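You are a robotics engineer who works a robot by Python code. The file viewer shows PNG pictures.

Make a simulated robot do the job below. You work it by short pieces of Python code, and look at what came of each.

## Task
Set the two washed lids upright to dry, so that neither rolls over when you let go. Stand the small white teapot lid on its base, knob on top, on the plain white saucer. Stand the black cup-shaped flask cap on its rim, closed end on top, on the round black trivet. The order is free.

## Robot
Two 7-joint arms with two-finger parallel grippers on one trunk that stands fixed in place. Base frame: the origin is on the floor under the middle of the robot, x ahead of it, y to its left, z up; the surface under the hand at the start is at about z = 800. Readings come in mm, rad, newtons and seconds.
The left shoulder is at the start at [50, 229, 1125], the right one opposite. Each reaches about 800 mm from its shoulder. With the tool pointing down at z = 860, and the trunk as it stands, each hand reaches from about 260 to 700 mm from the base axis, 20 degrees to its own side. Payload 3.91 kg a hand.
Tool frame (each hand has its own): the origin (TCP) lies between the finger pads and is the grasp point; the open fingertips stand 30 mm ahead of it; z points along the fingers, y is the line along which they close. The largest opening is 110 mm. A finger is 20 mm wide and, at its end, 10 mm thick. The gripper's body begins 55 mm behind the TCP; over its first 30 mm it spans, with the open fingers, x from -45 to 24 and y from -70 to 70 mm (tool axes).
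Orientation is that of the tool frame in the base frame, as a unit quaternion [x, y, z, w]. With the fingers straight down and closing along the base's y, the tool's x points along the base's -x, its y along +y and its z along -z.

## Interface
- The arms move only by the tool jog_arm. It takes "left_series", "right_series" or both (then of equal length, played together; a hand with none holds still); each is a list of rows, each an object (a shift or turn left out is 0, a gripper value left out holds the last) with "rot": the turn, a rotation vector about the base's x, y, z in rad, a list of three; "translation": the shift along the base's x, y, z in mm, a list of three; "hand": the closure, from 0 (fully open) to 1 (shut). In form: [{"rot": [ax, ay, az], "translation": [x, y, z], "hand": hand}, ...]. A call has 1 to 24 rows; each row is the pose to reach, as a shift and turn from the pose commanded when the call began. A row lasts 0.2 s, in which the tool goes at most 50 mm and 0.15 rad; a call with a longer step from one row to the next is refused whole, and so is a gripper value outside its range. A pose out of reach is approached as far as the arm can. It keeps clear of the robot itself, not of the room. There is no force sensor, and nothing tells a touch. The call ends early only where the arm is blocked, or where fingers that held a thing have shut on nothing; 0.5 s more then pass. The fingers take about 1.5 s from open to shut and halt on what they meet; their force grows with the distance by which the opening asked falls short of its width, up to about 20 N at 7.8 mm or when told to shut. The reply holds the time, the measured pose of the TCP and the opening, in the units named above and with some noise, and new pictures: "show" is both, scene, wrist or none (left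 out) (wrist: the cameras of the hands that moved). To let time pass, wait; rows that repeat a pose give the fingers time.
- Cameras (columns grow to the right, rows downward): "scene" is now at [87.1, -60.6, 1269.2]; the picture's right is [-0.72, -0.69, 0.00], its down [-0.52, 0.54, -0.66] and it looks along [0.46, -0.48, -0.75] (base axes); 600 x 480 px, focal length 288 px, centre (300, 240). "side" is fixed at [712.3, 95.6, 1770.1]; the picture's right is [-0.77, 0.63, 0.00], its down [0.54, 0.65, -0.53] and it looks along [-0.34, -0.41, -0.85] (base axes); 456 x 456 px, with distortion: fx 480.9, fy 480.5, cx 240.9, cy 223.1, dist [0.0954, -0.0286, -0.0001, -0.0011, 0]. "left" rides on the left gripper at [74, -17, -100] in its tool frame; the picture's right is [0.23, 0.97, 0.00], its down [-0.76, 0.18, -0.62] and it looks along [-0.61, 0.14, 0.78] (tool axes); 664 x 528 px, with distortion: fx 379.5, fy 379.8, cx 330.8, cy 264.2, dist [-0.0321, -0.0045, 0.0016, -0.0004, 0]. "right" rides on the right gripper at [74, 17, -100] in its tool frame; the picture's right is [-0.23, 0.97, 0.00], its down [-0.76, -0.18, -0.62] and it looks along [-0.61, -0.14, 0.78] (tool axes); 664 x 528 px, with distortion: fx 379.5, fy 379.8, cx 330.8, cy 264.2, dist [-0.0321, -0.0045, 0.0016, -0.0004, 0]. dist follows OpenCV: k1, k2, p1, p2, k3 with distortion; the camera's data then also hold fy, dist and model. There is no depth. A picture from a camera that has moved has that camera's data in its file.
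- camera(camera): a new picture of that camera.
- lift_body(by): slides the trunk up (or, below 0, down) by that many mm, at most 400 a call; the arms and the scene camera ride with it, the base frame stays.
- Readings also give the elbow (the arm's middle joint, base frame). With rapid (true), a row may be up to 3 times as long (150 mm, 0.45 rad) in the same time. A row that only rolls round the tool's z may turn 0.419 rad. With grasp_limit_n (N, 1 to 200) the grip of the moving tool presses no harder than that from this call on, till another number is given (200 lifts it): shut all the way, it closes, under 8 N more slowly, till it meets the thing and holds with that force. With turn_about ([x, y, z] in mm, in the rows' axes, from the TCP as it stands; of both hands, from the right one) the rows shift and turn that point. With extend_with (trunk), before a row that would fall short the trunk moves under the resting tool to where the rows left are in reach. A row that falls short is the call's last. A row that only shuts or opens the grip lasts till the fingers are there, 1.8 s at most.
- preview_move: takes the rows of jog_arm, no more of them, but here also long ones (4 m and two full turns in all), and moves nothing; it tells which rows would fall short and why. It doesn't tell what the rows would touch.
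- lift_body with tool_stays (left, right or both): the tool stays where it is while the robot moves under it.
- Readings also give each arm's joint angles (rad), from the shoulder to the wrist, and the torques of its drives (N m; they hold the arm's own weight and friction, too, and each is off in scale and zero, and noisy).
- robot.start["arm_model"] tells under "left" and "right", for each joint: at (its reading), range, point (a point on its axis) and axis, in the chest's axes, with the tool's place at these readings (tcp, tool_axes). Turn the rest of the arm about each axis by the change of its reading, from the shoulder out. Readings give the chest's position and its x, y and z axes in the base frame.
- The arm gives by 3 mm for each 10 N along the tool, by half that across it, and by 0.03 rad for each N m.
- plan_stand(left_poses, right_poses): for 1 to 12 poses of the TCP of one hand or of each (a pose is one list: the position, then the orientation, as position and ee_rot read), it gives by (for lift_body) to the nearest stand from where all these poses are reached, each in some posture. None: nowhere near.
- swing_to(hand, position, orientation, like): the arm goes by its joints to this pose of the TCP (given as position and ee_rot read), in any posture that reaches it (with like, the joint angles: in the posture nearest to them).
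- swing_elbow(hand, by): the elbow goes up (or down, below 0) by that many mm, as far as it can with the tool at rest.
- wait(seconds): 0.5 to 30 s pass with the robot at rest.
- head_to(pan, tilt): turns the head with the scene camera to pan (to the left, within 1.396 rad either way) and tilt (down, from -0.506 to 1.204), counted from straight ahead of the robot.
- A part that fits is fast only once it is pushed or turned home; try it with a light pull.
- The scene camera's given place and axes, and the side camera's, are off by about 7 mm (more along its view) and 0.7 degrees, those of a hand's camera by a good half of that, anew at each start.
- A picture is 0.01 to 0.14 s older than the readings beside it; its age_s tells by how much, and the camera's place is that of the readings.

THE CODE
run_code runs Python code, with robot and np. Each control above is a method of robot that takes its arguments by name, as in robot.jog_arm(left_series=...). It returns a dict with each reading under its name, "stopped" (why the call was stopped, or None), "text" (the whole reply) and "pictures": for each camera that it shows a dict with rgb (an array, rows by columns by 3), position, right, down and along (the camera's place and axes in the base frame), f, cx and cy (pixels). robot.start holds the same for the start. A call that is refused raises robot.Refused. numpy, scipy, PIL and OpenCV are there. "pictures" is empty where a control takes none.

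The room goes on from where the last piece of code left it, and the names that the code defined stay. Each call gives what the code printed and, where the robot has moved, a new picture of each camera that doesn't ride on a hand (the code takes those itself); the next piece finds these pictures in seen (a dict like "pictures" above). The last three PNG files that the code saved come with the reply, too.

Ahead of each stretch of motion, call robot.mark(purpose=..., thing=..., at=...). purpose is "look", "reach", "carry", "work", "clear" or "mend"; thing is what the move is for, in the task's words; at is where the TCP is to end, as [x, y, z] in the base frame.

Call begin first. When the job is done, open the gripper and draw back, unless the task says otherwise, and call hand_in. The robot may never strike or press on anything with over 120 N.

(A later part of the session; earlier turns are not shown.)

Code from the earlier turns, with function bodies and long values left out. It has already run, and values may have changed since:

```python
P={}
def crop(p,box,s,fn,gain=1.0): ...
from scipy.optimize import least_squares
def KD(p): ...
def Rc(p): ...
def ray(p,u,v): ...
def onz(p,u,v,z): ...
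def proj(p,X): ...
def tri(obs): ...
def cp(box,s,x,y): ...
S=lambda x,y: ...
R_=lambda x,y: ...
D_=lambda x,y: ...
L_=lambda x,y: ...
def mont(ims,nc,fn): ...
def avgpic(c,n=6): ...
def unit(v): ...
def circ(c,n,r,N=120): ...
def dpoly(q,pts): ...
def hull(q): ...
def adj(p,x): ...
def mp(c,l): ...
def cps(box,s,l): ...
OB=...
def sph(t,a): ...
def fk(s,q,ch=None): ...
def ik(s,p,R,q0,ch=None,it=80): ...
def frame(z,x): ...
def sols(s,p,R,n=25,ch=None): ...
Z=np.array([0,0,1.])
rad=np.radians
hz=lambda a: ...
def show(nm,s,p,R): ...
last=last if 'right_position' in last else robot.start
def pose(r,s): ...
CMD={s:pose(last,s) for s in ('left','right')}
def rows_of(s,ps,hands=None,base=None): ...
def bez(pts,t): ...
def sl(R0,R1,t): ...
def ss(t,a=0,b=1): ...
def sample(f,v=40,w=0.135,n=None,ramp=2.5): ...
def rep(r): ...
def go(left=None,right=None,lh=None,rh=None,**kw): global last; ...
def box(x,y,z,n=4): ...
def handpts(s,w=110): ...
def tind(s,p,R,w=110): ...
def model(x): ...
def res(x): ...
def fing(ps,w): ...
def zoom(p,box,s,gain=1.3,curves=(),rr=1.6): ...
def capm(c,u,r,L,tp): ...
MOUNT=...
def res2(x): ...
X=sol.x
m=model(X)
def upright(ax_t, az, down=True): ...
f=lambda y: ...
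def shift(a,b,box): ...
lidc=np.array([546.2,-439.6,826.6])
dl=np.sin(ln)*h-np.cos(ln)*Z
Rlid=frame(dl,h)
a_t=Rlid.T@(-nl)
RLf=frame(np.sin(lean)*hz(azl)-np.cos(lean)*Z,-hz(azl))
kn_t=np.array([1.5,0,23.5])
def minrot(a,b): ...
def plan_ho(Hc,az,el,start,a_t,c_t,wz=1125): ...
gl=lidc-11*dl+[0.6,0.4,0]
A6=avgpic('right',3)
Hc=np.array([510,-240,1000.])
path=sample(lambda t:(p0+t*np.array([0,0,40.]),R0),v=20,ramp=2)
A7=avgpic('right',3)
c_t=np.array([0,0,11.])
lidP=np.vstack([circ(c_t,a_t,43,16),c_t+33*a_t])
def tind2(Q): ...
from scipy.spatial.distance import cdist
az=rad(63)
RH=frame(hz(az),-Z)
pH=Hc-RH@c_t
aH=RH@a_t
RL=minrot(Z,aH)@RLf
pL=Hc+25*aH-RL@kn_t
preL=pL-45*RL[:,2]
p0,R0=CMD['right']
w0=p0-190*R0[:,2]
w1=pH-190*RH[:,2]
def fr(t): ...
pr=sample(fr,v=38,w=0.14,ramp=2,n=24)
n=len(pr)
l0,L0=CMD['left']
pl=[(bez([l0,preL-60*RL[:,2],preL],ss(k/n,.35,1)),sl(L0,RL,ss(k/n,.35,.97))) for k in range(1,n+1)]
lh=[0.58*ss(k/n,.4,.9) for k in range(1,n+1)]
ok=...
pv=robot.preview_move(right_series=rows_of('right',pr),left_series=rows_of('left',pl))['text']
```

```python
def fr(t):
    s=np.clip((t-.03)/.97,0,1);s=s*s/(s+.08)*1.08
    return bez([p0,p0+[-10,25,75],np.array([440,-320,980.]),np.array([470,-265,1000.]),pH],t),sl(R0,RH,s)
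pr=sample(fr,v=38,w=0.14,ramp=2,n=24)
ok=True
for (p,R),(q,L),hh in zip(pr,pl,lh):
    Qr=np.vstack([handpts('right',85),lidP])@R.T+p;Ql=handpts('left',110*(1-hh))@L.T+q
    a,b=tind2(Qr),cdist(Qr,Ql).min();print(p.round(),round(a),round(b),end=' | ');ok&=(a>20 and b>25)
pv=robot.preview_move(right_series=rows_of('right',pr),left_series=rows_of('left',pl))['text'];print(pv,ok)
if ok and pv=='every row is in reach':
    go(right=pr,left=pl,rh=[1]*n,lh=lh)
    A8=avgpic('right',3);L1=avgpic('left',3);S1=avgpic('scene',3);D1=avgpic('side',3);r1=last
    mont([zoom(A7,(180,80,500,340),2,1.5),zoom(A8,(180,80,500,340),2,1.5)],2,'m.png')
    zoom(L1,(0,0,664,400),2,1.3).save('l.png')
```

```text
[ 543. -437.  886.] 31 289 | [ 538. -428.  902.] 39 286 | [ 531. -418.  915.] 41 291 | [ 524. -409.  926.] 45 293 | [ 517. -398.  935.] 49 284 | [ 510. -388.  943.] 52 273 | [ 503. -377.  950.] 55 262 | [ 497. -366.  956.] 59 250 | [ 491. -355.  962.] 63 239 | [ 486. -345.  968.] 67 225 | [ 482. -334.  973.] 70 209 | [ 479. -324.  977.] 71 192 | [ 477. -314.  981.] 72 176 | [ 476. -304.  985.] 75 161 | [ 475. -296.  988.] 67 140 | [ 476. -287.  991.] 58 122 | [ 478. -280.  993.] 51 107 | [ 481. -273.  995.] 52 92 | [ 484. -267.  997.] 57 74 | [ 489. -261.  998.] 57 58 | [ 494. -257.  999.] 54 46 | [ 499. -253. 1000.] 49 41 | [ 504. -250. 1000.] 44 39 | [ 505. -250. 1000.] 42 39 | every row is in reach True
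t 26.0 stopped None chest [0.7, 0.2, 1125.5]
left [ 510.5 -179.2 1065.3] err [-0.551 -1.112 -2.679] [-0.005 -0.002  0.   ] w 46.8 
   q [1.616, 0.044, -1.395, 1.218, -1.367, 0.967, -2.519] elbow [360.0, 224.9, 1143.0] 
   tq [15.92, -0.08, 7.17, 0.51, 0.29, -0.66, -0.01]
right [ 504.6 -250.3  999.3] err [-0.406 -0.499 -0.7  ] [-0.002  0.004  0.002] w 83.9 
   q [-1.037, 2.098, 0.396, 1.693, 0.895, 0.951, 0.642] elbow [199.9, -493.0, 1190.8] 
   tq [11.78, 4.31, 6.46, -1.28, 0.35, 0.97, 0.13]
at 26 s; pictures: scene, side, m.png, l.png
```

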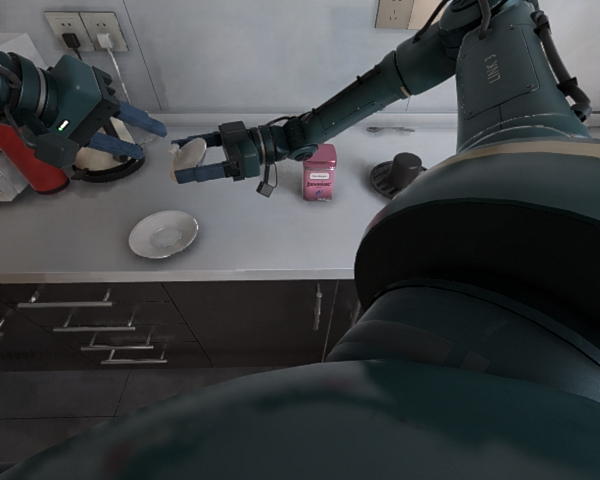

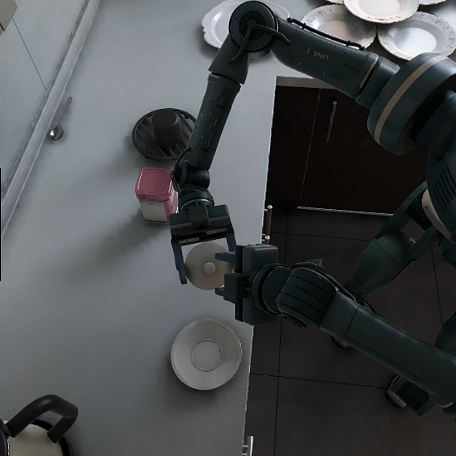

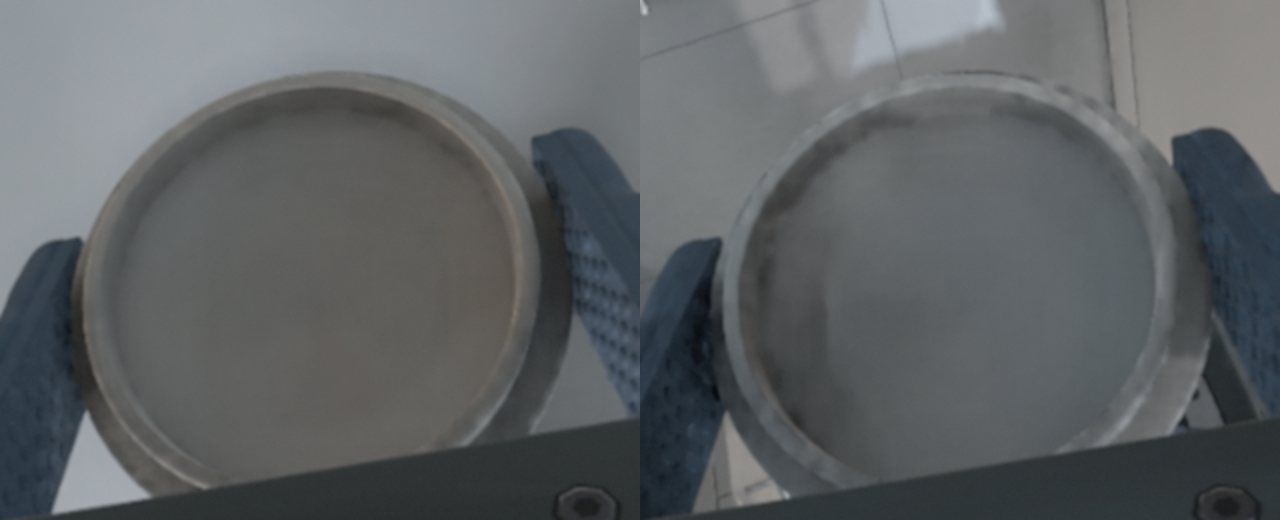

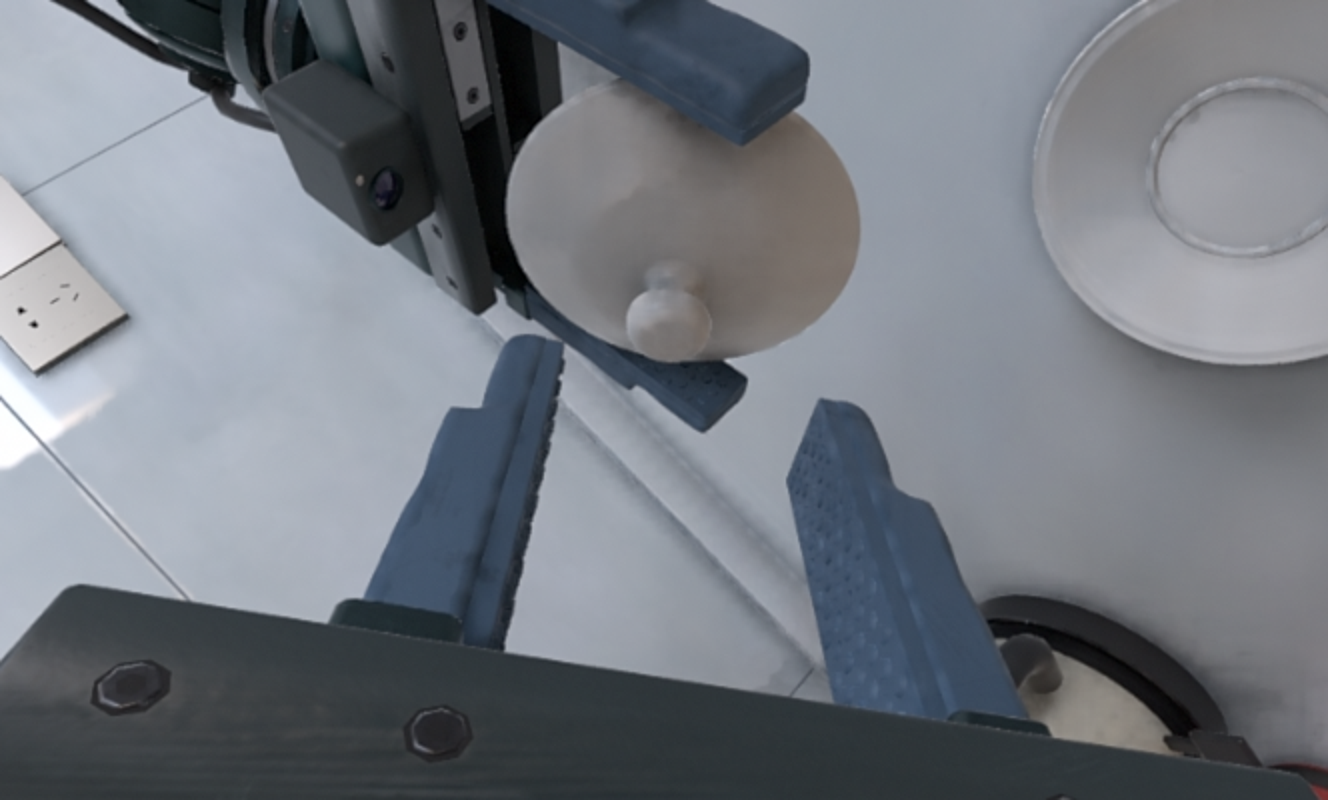

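```python
zoom(L1,(235,10,455,260),5,1.3).save('l.png')
mont([zoom(P['left'],(140,130,230,230),6,1.6),zoom(P['left'],(440,195,530,295),6,1.9)],2,'m.png')
mont([zoom(S1,(115,105,225,200),7,1.6),zoom(D1,(165,220,275,315),7,1.9)],2,'s.png')
```

```text
at 26 s; pictures: l.png, m.png, s.png
```

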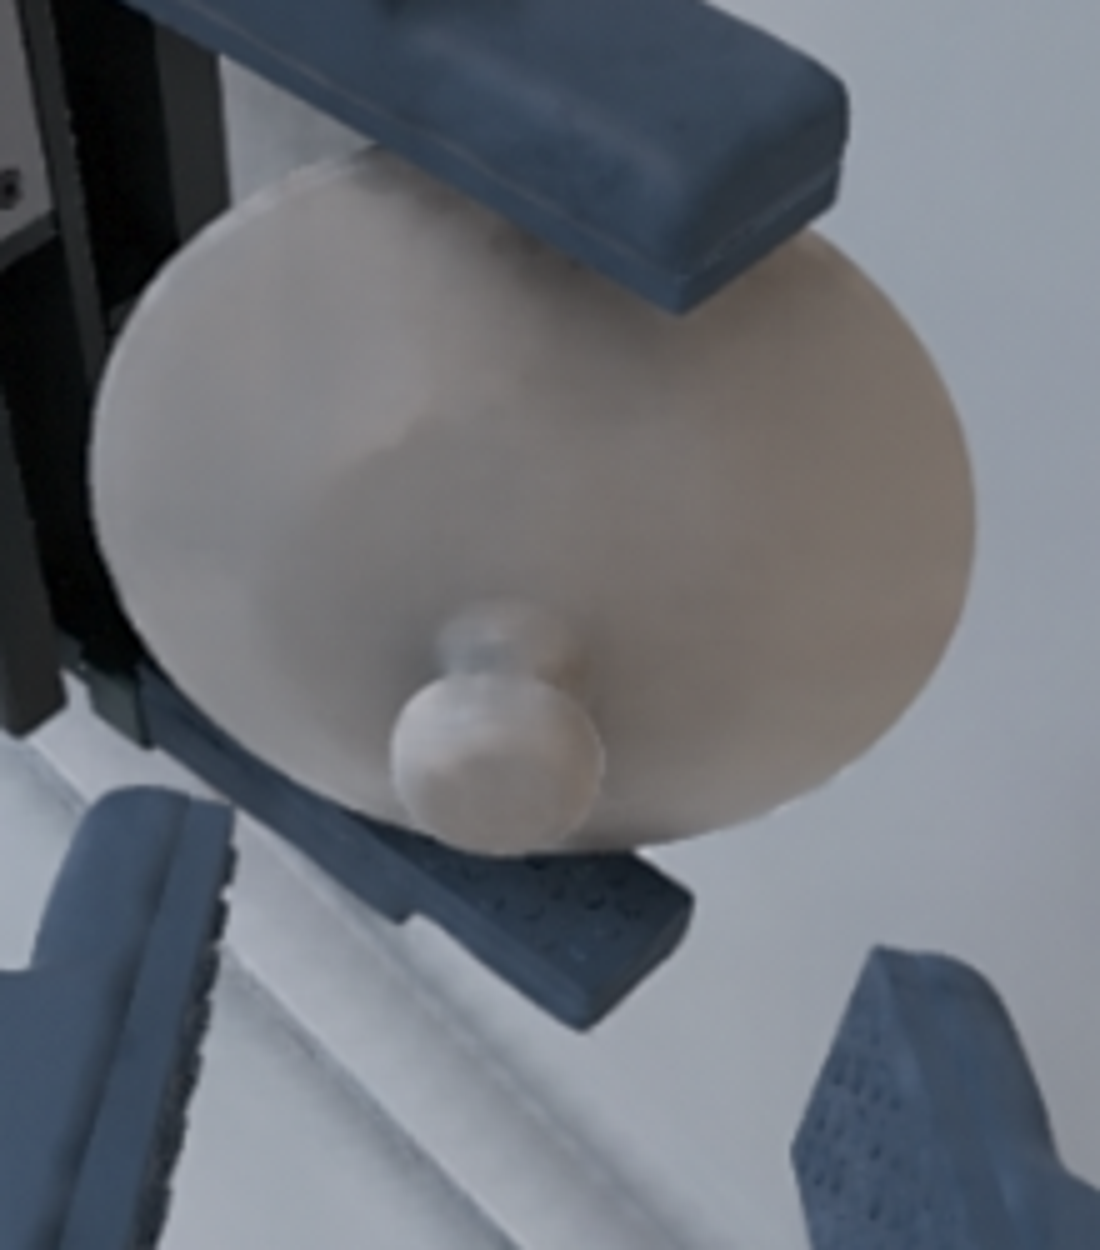

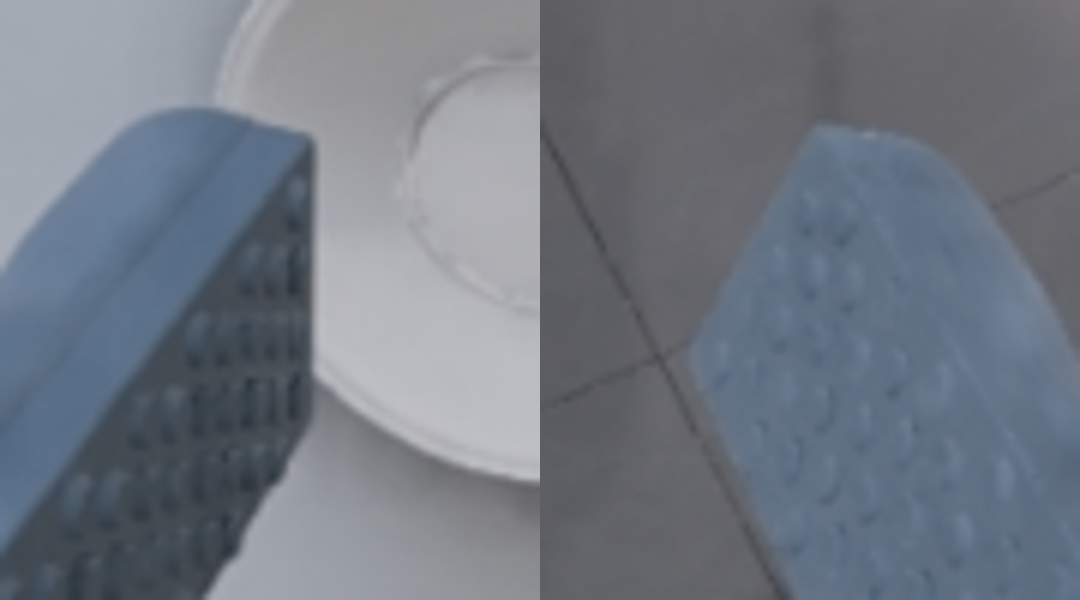

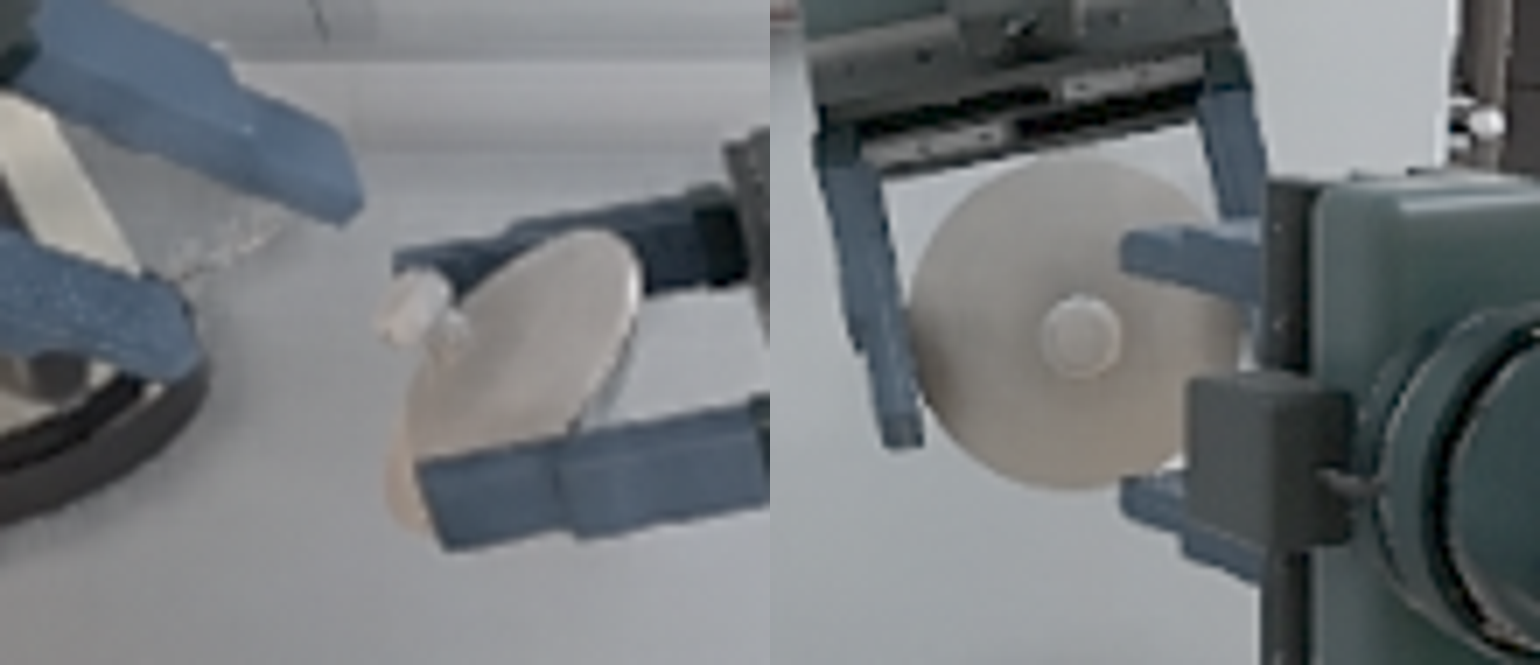

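```python
bl=lambda l:np.array(cps((235,10),5,l))
tipsL0=np.array(cps((140,130),6,[(314,137),(313,420)])+cps((440,195),6,[(278,125),(147,355)]))
tipsL1=bl([(234,805),(875,947),(790,1155)])
rtL1=bl([(693,895),(588,1002),(835,203),(680,318)])
flL1=bl([(90,470),(107,360),(160,270),(240,200),(340,155),(830,243),(900,318),(955,420),(976,520),(958,640),(898,728),(105,570),(155,670),(230,742)])
knL1=bl([(391,755),(410,705),(450,678),(500,672),(560,690),(595,730),(603,770),(585,820),(545,850),(495,856),(440,838),(402,795)])
nkL1=bl([(437,640),(455,610),(505,597),(560,612),(583,655)])
bs=lambda l:np.array(cps((115,105),7,l));bd=lambda l:np.array(cps((165,220),7,[(a-770,b) for a,b in l]))
flD=bd([(910,320),(940,225),(1000,175),(1075,157),(1160,180),(950,435),(1010,480),(1075,491),(1240,330)])
flS=bs([(530,245),(590,230),(630,250),(642,295),(620,345),(387,460),(392,510),(420,531)])
srL1=np.array(cps((0,0),2,[(1135,3),(1085,48),(1050,105),(1033,180),(1045,250),(1090,312),(1160,352),(1240,366),(1320,358)]))
swL1=np.array(cps((0,0),2,[(1148,180),(1163,125),(1205,90),(1260,78),(1320,92),(1170,228),(1215,252),(1265,255),(1320,232)]))
pL1,RL1=pose(r1,'left');pR1,RR1=pose(r1,'right')
pL1=(pL1+L1['position']-RL1@MOUNT['left']['position'])/2;pR1=(pR1+A8['position']-RR1@MOUNT['right']['position'])/2
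print(pL1,pR1,pL1-CMD['left'][0])
def camw(s,p,R,x):
    c=adj(MOUNT[s],x);c['position']=p+R@c['position']
    for k in('right','down','along'): c[k]=R@c[k]
    return c
def tipm(w,g): return np.array([[g[1],-w/2-g[0],g[2]],[-g[1],-w/2-g[0],g[2]],[g[1],w/2+g[0],g[2]],[-g[1],w/2+g[0],g[2]]])
def flm(c,a,r): return np.vstack([circ(c+a*1.2,a,r),circ(c-a*1.2,a,r)])
def knm(c,a,r,hh): return np.vstack([circ(c+a*hh*np.sin(t),a,r*np.cos(t),40) for t in np.linspace(-1.4,1.4,15)])
def res3(y):
    g=y[6:9];c=y[9:12];a=sph(y[12],y[13]);r=[]
    cl=adj(MOUNT['left'],y[:6]);CL=camw('left',pL1,RL1,y[:6])
    r+=list(y[:6]/[2.5,2.5,3.5,.004,.004,.004])+[g[0]/1.5,(g[1]-10)/1,(g[2]-30)/.7,(y[14]-42.6)/.35]
    r+=list((proj(cl,tipm(109.9,g))-tipsL0).ravel()/1)+list((proj(cl,tipm(46.8,g)[[0,2,3]])-tipsL1).ravel()/1)
    pr_=pR1+y[19:22];r+=list(y[19:22]/1.0)
    r+=list((proj(CL,tipm(83.9,g)@RR1.T+pr_)-rtL1).ravel()/1.5)
    r+=list((RR1.T@(c-pr_)-[0,0,11.5])/[2,.5,2])
    F=flm(c,a,y[14]);K=c+a*y[15]
    r+=list(dpoly(hull(proj(CL,F)),flL1)/.6)+list(dpoly(hull(proj(CL,knm(K,a,y[16],y[17]))),knL1)/.6)+list(dpoly(proj(CL,circ(c+a*y[18],a,y[34])),nkL1)/1)
    CS=adj(S1,y[22:28]);CD=adj(D1,y[28:34])
    r+=list((y[22:34]-X[29:41])/np.array([3,3,3,.004,.004,.004]*2))
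    r+=list((proj(CS,K)-bs([(413,305)])).ravel()/.6)+list((proj(CD,K)-bd([(1081,335)])).ravel()/.5)
    r+=list(dpoly(hull(proj(CS,F)),flS)/.6)+list(dpoly(hull(proj(CD,F)),flD)/.6)
    T=tipm(46.8,g)@RL1.T+pL1
    r+=list((proj(CD,T[[1,3]])-bd([(1119,268),(1120,479)])).ravel()/.7)+list((proj(CS,T[[0,2]])-bs([(338,228),(170,380)])).ravel()/.8)
    SR=circ(y[35:38],Z,y[38]);SW=circ([y[35],y[36],y[39]],Z,y[40])
    r+=list(dpoly(proj(CL,SR),srL1)/.8)+list(dpoly(proj(CL,circ([y[35],y[36],y[39]],Z,y[40]+.7)),swL1)/.8)
    C0={'scene':adj(P['scene'],y[22:28]),'side':adj(P['side'],y[28:34]),'left':adj(P['left'],y[:6]),'right':adj(P['right'],X[47:53])}
    for k,cn,pts in OB:
        if k in('srim','swell') and cn!='right': r+=list(dpoly(proj(C0[cn],SR if k=='srim' else SW),pts)/.8)
    return np.array(r)
y0=np.r_[np.zeros(6),1,9.5,30,510,-240,1000,rad(36),rad(63),42.6,25,9.5,6,13,0,0,0,X[29:41],6,X[9:15]]
s3=least_squares(res3,y0,x_scale='jac',loss='soft_l1',max_nfev=30);Y=s3.x;sd=np.sqrt(np.diag(np.linalg.inv(s3.jac.T@s3.jac)))
for nm,a,b in [('cam',0,6),('g',6,9),('lid',9,15),('knob',15,19),('dR',19,22),('scene',22,28),('side',28,34),('neck',34,35),('saucer',35,41)]: print(nm,Y[a:b],'\n    ',sd[a:b])
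aL=sph(Y[12],Y[13]);K=Y[9:12]+aL*Y[15];print(np.std(s3.fun),'knob',K,'in left',RL1.T@(K-pL1),'axis',RL1.T@aL,RR1.T@aL)
CL=camw('left',pL1,RL1,Y[:6])
zoom(L1,(235,0,664,260),3,1.3,curves=[proj(CL,q) for q in (flm(Y[9:12],aL,Y[14]),circ(K,aL,Y[16],30),tipm(46.8,Y[6:9])@RL1.T+pL1,circ(Y[35:38],Z,Y[38]),circ([Y[35],Y[36],Y[39]],Z,Y[40]))],rr=1.2).save('l.png')
```

```text
[ 511.882 -178.982 1066.261] [ 504.679 -250.819  999.5  ] [ 0.831 -0.893 -1.718]
cam [-3.907  0.37   4.613 -0.004  0.001  0.002] 
     [0.39  0.484 0.604 0.003 0.002 0.002]
g [ 0.836  9.665 30.17 ] 
     [0.231 0.172 0.504]
lid [ 509.386 -242.753  999.81     0.625    1.093   42.71 ] 
     [0.385 0.641 0.542 0.005 0.02  0.198]
knob [   26.001     9.787     6.767 -3848.462] 
     [   0.379    0.149    0.369 2642.745]
dR [ 0.454 -0.32   0.492] 
     [0.507 0.771 0.631]
scene [ 4.465 -1.854 -0.978 -0.003 -0.011  0.004] 
     [1.939 2.011 2.283 0.003 0.003 0.004]
side [-1.139  2.299  4.534  0.003 -0.002 -0.001] 
     [2.229 2.194 2.701 0.003 0.003 0.004]
neck [3795.072] 
     [2505.286]
saucer [ 580.876 -172.93   820.231   69.977  806.492   31.249] 
     [0.887 0.889 1.596 0.352 1.721 0.229]
0.9556132619996834 knob [ 516.386 -229.25  1020.898] in left [ 1.254 -2.721 67.794] axis [-0.431 -0.008 -0.902] [-0.813 -0.003  0.582]
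at 26 s; pictures: l.png
```

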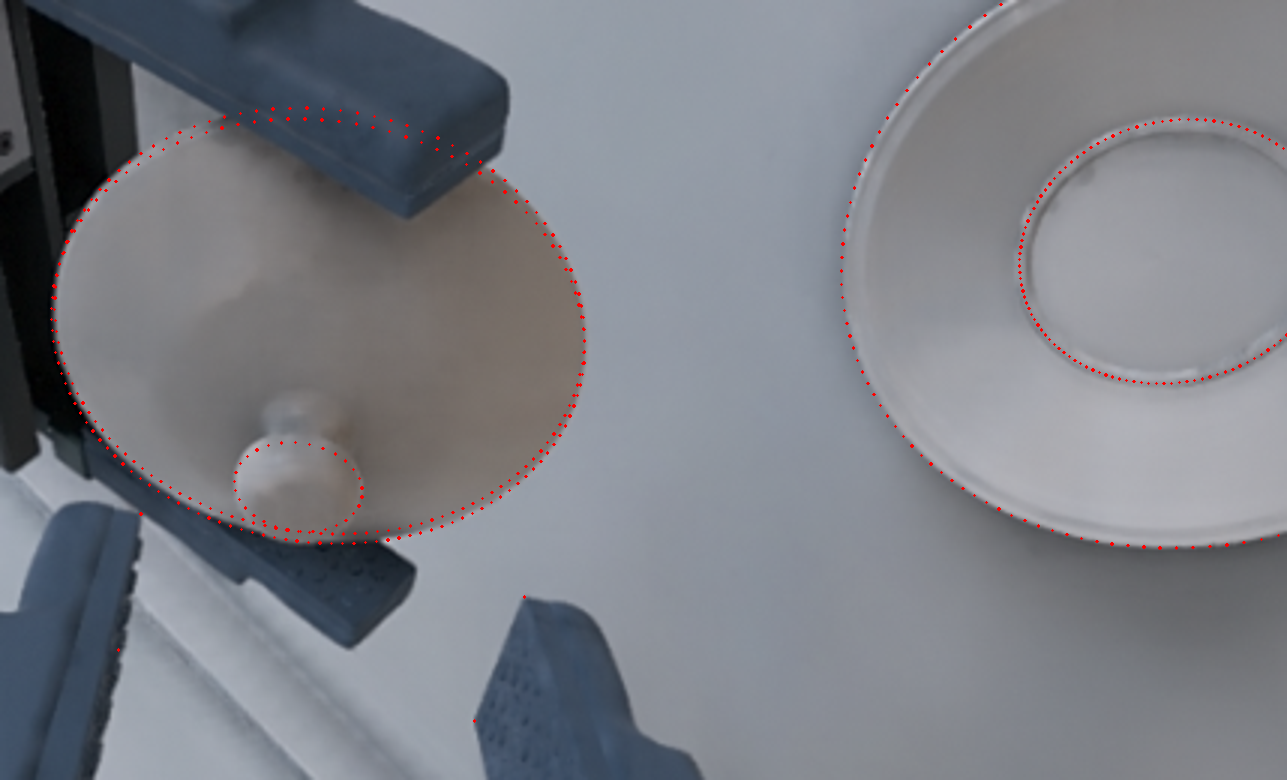

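```python
kn_t=np.array([0.5,0,21.5])
dv=RL1@(RL1.T@(K-pL1)-kn_t)
l0,L0=CMD['left']
robot.mark(purpose='reach',thing='knob of the white teapot lid',at=[float(a) for a in l0+dv])
path=sample(lambda t:(l0+t*dv,L0),v=14,ramp=2);n=len(path)
go(left=path,lh=list(np.linspace(.58,.68,n)))
L2=avgpic('left',3);r2=last
cl=adj(MOUNT['left'],Y[:6]);a_l=RL1.T@aL
zoom(L2,(200,0,500,300),4,1.3,curves=[proj(cl,q) for q in (flm(kn_t-26*a_l,a_l,Y[14]),circ(kn_t,a_l,Y[16],30))],rr=1.2).save('l.png')
mont([zoom(avgpic('scene',3),(115,105,225,200),7,1.6),zoom(avgpic('side',3),(165,220,275,315),7,1.9)],2,'s.png')
```

```text
t 27.5 stopped None chest [0.6, 0.2, 1125.5]
left [ 513.2 -213.4 1035.4] err [-0.567 -0.415 -2.151] [-0.001  0.003 -0.001] w 35.7 
   q [1.573, -0.07, -1.422, 1.098, -1.391, 0.923, -2.55] elbow [357.2, 190.3, 1128.6] 
   tq [15.77, 0.19, 6.53, 0.78, 0.29, -0.84, 0.03]
right [ 504.6 -250.3  999.6] err [-0.406 -0.499 -0.4  ] [-0.003 -0.     0.002] w 83.9 
   q [-1.037, 2.1, 0.394, 1.693, 0.894, 0.951, 0.644] elbow [200.3, -491.0, 1192.4] 
   tq [11.34, 3.73, 6.79, -0.94, 0.47, 0.91, 0.03]
at 28 s; pictures: scene, side, l.png, s.png
```

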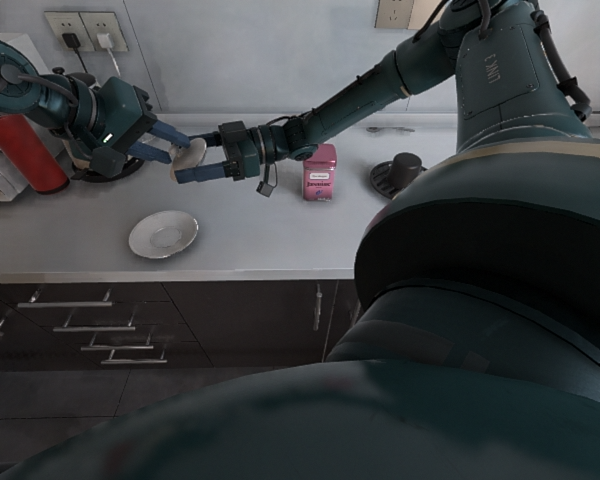

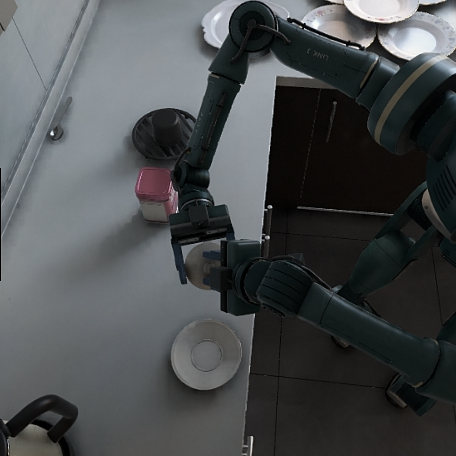

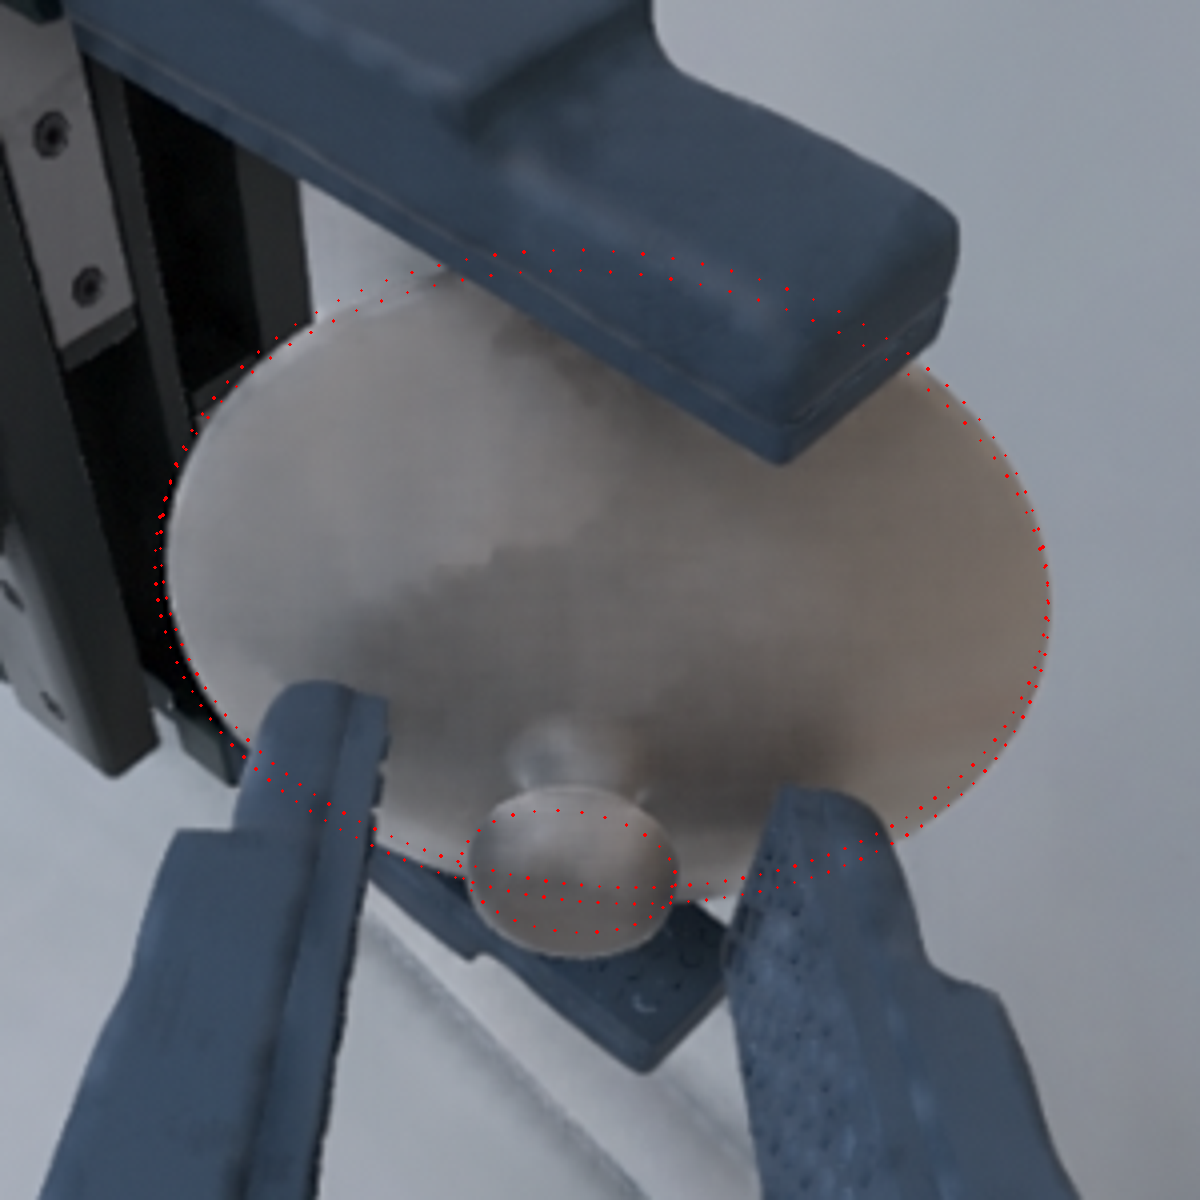

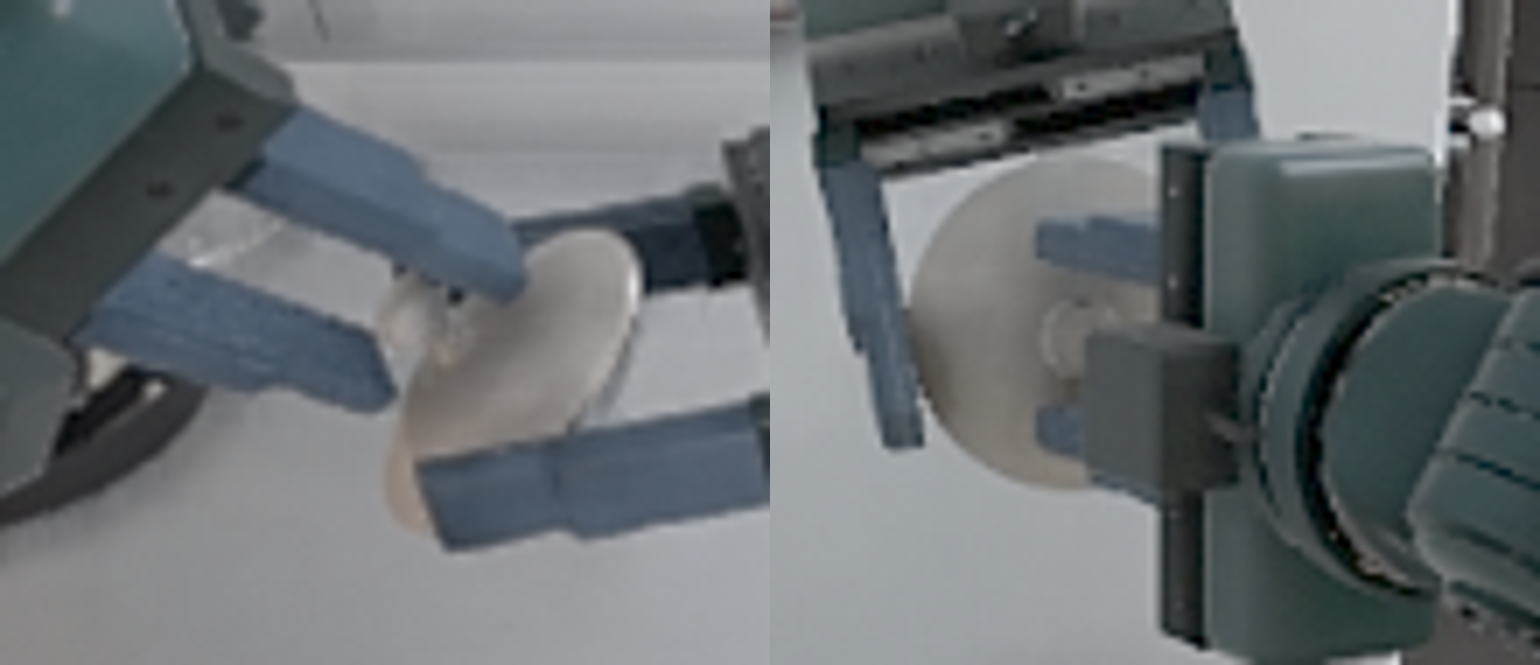

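```python
go(left=[CMD['left']],lh=[1])
L3=avgpic('left',2);wl=last['left_gripper_width']
if 15<wl<22:
    robot.mark(purpose='clear',thing='white teapot lid (right hand lets go)',at=[float(a) for a in CMD['right'][0]])
    go(left=[CMD['left']],lh=[1],right=[CMD['right']],rh=[0])
L4=avgpic('left',2)
mont([zoom(L,(200,20,500,280),2,1.3,curves=[proj(cl,q) for q in (circ(kn_t-26*a_l,a_l,Y[14],50),circ(kn_t,a_l,Y[16],20))],rr=1) for L in (L3,L4)],2,'l.png')
```

```text
t 28.3 stopped None chest [0.6, 0.2, 1125.5]
left [ 513.5 -213.2 1035. ] err [-0.267 -0.215 -2.551] [ 0.001  0.002 -0.001] w 18.8 
   q [1.573, -0.07, -1.422, 1.098, -1.391, 0.925, -2.548] elbow [359.8, 187.8, 1130.6] 
   tq [16.92, -0.95, 7.04, 1.42, 0.47, -0.79, -0.03]
right [ 504.5 -250.5  999.6] err [-0.506 -0.699 -0.4  ] [-0.003 -0.     0.002] w 83.9 
   q [-1.035, 2.098, 0.394, 1.693, 0.894, 0.951, 0.644] elbow [195.8, -493.5, 1192.6] 
   tq [11.47, 3.63, 6.75, -1.15, 0.41, 0.84, 0.09]
t 29.1 stopped None chest [0.6, 0.2, 1125.5]
left [ 513.1 -213.7 1035.3] err [-0.667 -0.715 -2.251] [-0.001  0.001 -0.005] w 18.8 
   q [1.573, -0.07, -1.422, 1.098, -1.391, 0.925, -2.55] elbow [358.0, 186.3, 1128.6] 
   tq [15.99, 0.34, 7.54, 0.57, 0.33, -0.83, -0.02]
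right [ 504.5 -250.6  999.7] err [-0.506 -0.799 -0.3  ] [-0.001 -0.001  0.004] w 109.8 
   q [-1.037, 2.098, 0.394, 1.693, 0.894, 0.951, 0.644] elbow [195.8, -493.5, 1192.6] 
   tq [10.82, 4.42, 6.62, -0.95, 0.35, 0.81, 0.1]
at 29 s; pictures: scene, side, l.png
```

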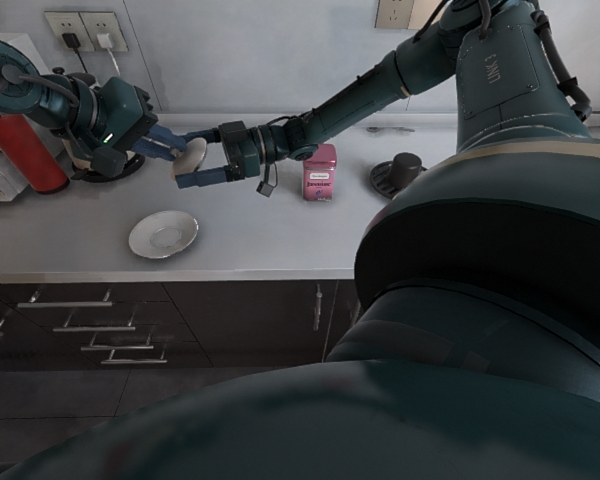

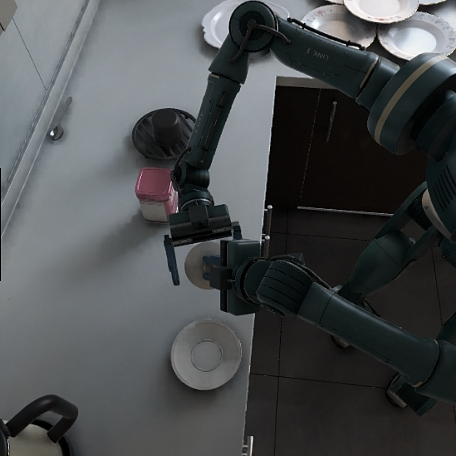

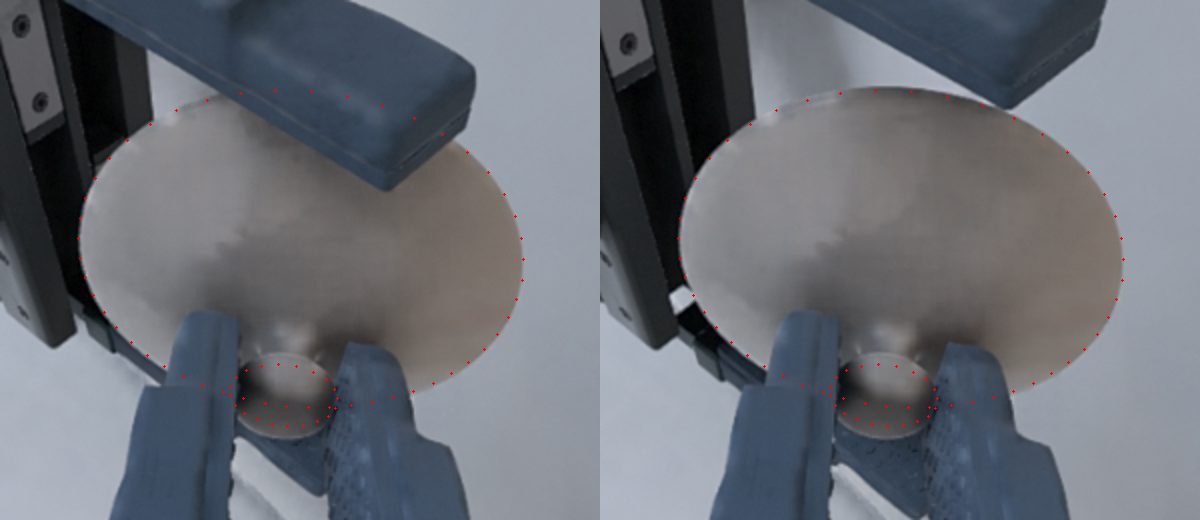

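```python
sauc=np.array([580.9,-172.9,807.0])
base_t=kn_t-a_l*36.2
RLf=upright(-a_l,rad(-37));pLf=sauc-RLf@base_t+[0.4,0.5,2.0];print(pLf)
l0,L0=CMD['left'];p0,R0=CMD['right']
k0=l0+L0@kn_t;k1=pLf+RLf@kn_t+[0,0,14]
def fl(t):
    R=sl(L0,RLf,ss(t,.1,.8));return bez([k0,k0+75*R0[:,2]+[5,-5,-8],k1+[0,0,110],k1],t)-R@kn_t,R
pl=sample(fl,v=26,w=.1,ramp=3);n=len(pl)
pe=p0-70*R0[:,2]+[0,0,35]
pr=[(bez([p0,p0-50*R0[:,2],pe],ss(k/n,0,.7)),R0) for k in range(1,n+1)]
lidL=np.vstack([circ(kn_t-26*a_l,a_l,43,30),circ(base_t,a_l,36,20)]);ok=True
for (p,R),(q,L) in zip(pr,pl):
    Qr=handpts('right',110)@R.T+p;Ql=np.vstack([handpts('left',19),lidL])@L.T+q
    a,b=tind2(Qr),cdist(Qr,Ql).min();print(q.round(),round(a),round(b),end=' | ');ok&=(a>20 and b>10)
pv=robot.preview_move(right_series=rows_of('right',pr+[pr[-1]]),left_series=rows_of('left',pl+[(pLf-[0,0,4],RLf)]))['text'];print(pv,ok)
if ok and pv=='every row is in reach':
    robot.mark(purpose='carry',thing='white teapot lid',at=[float(a) for a in pLf])
    go(right=pr,left=pl,rh=[0]*n,lh=[1]*n)
    L5=avgpic('left',3);S5=avgpic('scene',3);D5=avgpic('side',3);r5=last
    C5=adj(L5,Y[:6])
    zoom(L5,(130,0,560,300),3,1.3,curves=[proj(cl,q) for q in (circ(kn_t-26*a_l,a_l,Y[14],50),circ(kn_t,a_l,Y[16],20))]+[proj(C5,circ(Y[35:38],Z,Y[38]))],rr=1.3).save('l.png')
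    mont([zoom(S5,(105,175,215,270),7,1.6),zoom(D5,(155,305,265,400),7,1.9)],2,'s.png')
```

```text
[ 574.262 -167.085  864.814]
[ 516. -210. 1037.] 40 14 | [ 523. -200. 1035.] 38 12 | [ 534. -185. 1029.] 38 21 | [ 544. -176. 1021.] 41 38 | [ 550. -171. 1014.] 45 55 | [ 555. -169. 1005.] 52 75 | [ 559. -167.  995.] 56 80 | [ 563. -167.  982.] 55 82 | [ 567. -167.  963.] 55 80 | [ 571. -167.  939.] 55 80 | [ 573. -167.  915.] 55 86 | [ 574. -167.  895.] 55 91 | [ 574. -167.  883.] 55 96 | [ 574. -167.  879.] 55 98 | every row is in reach True
t 32.4 stopped None chest [0.6, 0.2, 1125.5]
left [ 574.2 -167.7  878.4] err [-0.062 -0.615 -0.414] [-0.003  0.003 -0.002] w 18.8 
   q [1.501, -0.271, -1.773, 0.77, -1.677, 0.986, -2.656] elbow [346.1, 128.7, 1101.5] 
   tq [17.35, -0.34, 5.44, 0.16, 0.01, -0.41, -0.04]
right [ 472.9 -311.3 1033.7] err [-0.327  0.872 -1.3  ] [-0.002  0.     0.003] w 109.8 
   q [-0.702, 1.936, 0.154, 1.709, 0.672, 1.016, 0.848] elbow [139.2, -515.8, 1198.7] 
   tq [8.91, 7.73, 6.77, -1.05, 0.53, 0.67, 0.06]
at 32 s; pictures: scene, side, l.png, s.png
```

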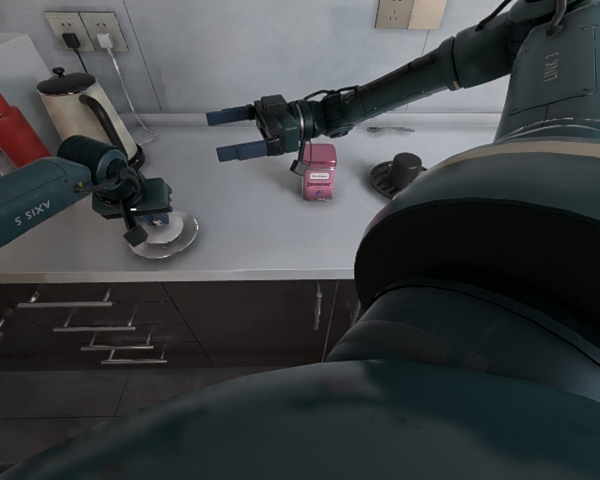

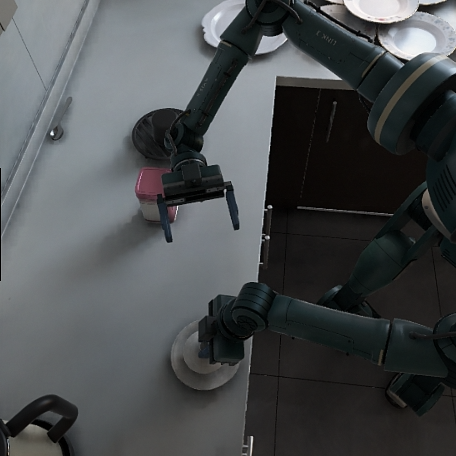

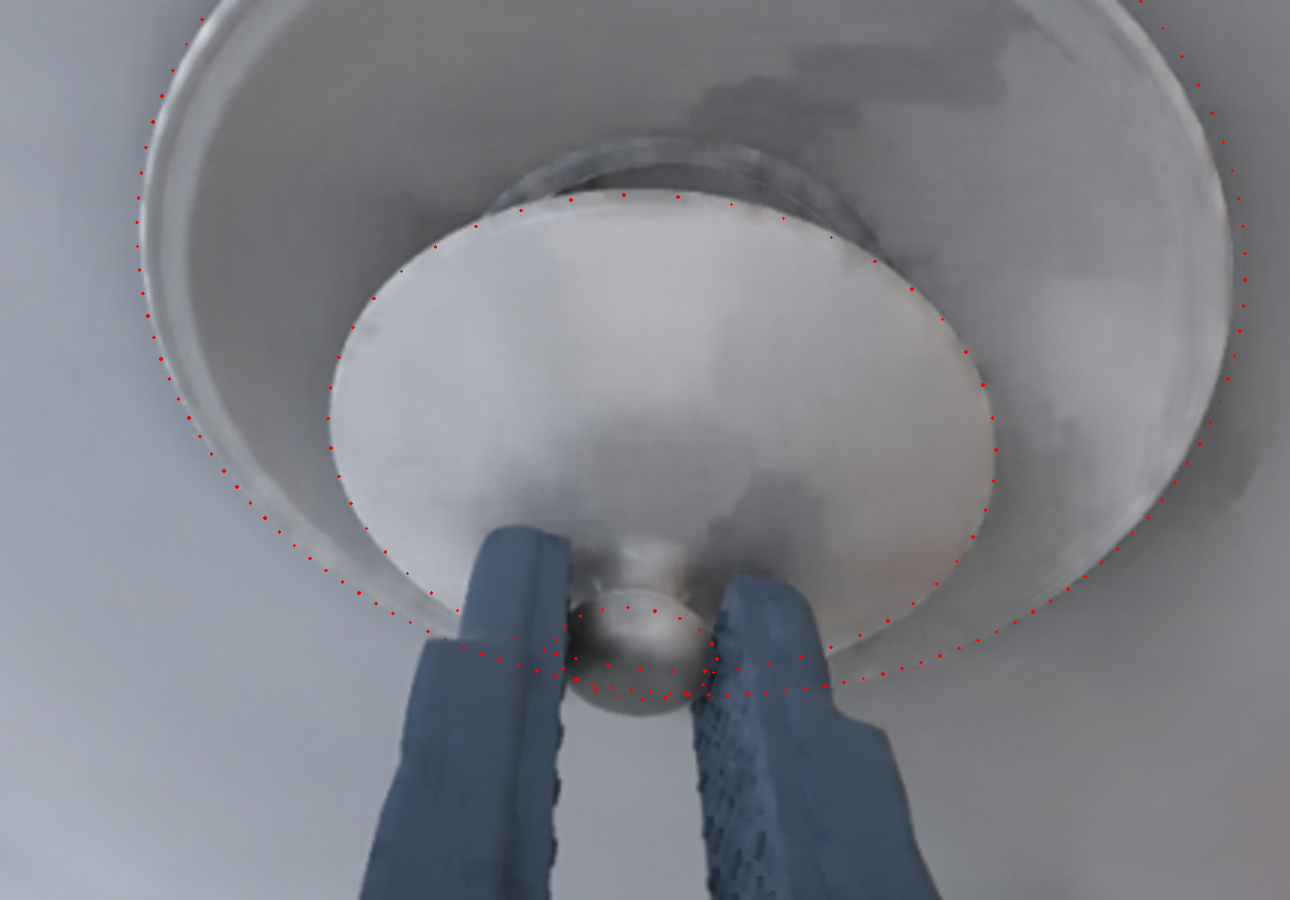

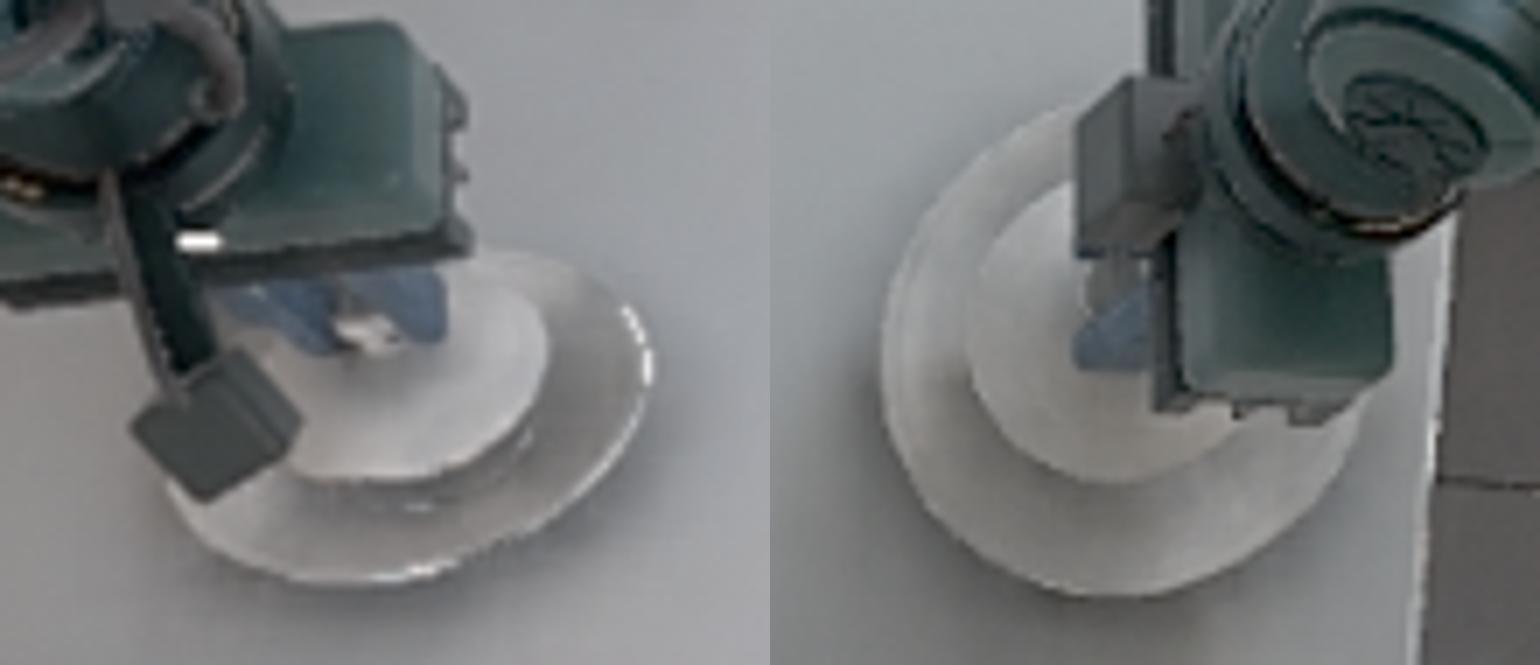

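```python
b5=lambda l:np.array(cps((130,0),3,l))
sr5=b5([(222,3),(180,65),(152,150),(139,240),(152,330),(195,425),(265,513),(350,585),(425,630),(880,680),(980,640),(1080,580),(1160,497),(1212,400),(1233,280),(1218,170),(1180,80),(1122,3)])
sw5=b5([(495,205),(540,165),(600,143),(670,136),(740,146),(810,180),(860,222)])
p5,R5=pose(r5,'left');C5=camw('left',p5,R5,Y[:6])
for RR in (70.0,70.5):
    f=lambda y:np.r_[dpoly(proj(C5,circ(y[:3],Z,RR)),sr5),dpoly(proj(C5,circ([y[0],y[1],y[3]],Z,RR*32.6/70)),sw5)]
    s=least_squares(f,[581,-173,819,806]);print(s.x,np.std(s.fun))
print('base',p5+R5@base_t,'axis',R5@a_l)
zoom(L1,(505,0,664,200),6,1.0).save('l.png')
```

```text
[ 581.733 -173.195  819.434  806.624] 0.8265524662512036
[ 582.473 -173.564  818.604  805.702] 0.8265524663962284
base [ 581.069 -173.172  822.58 ] axis [0.003 0.003 1.   ]
at 32 s; pictures: l.png
```

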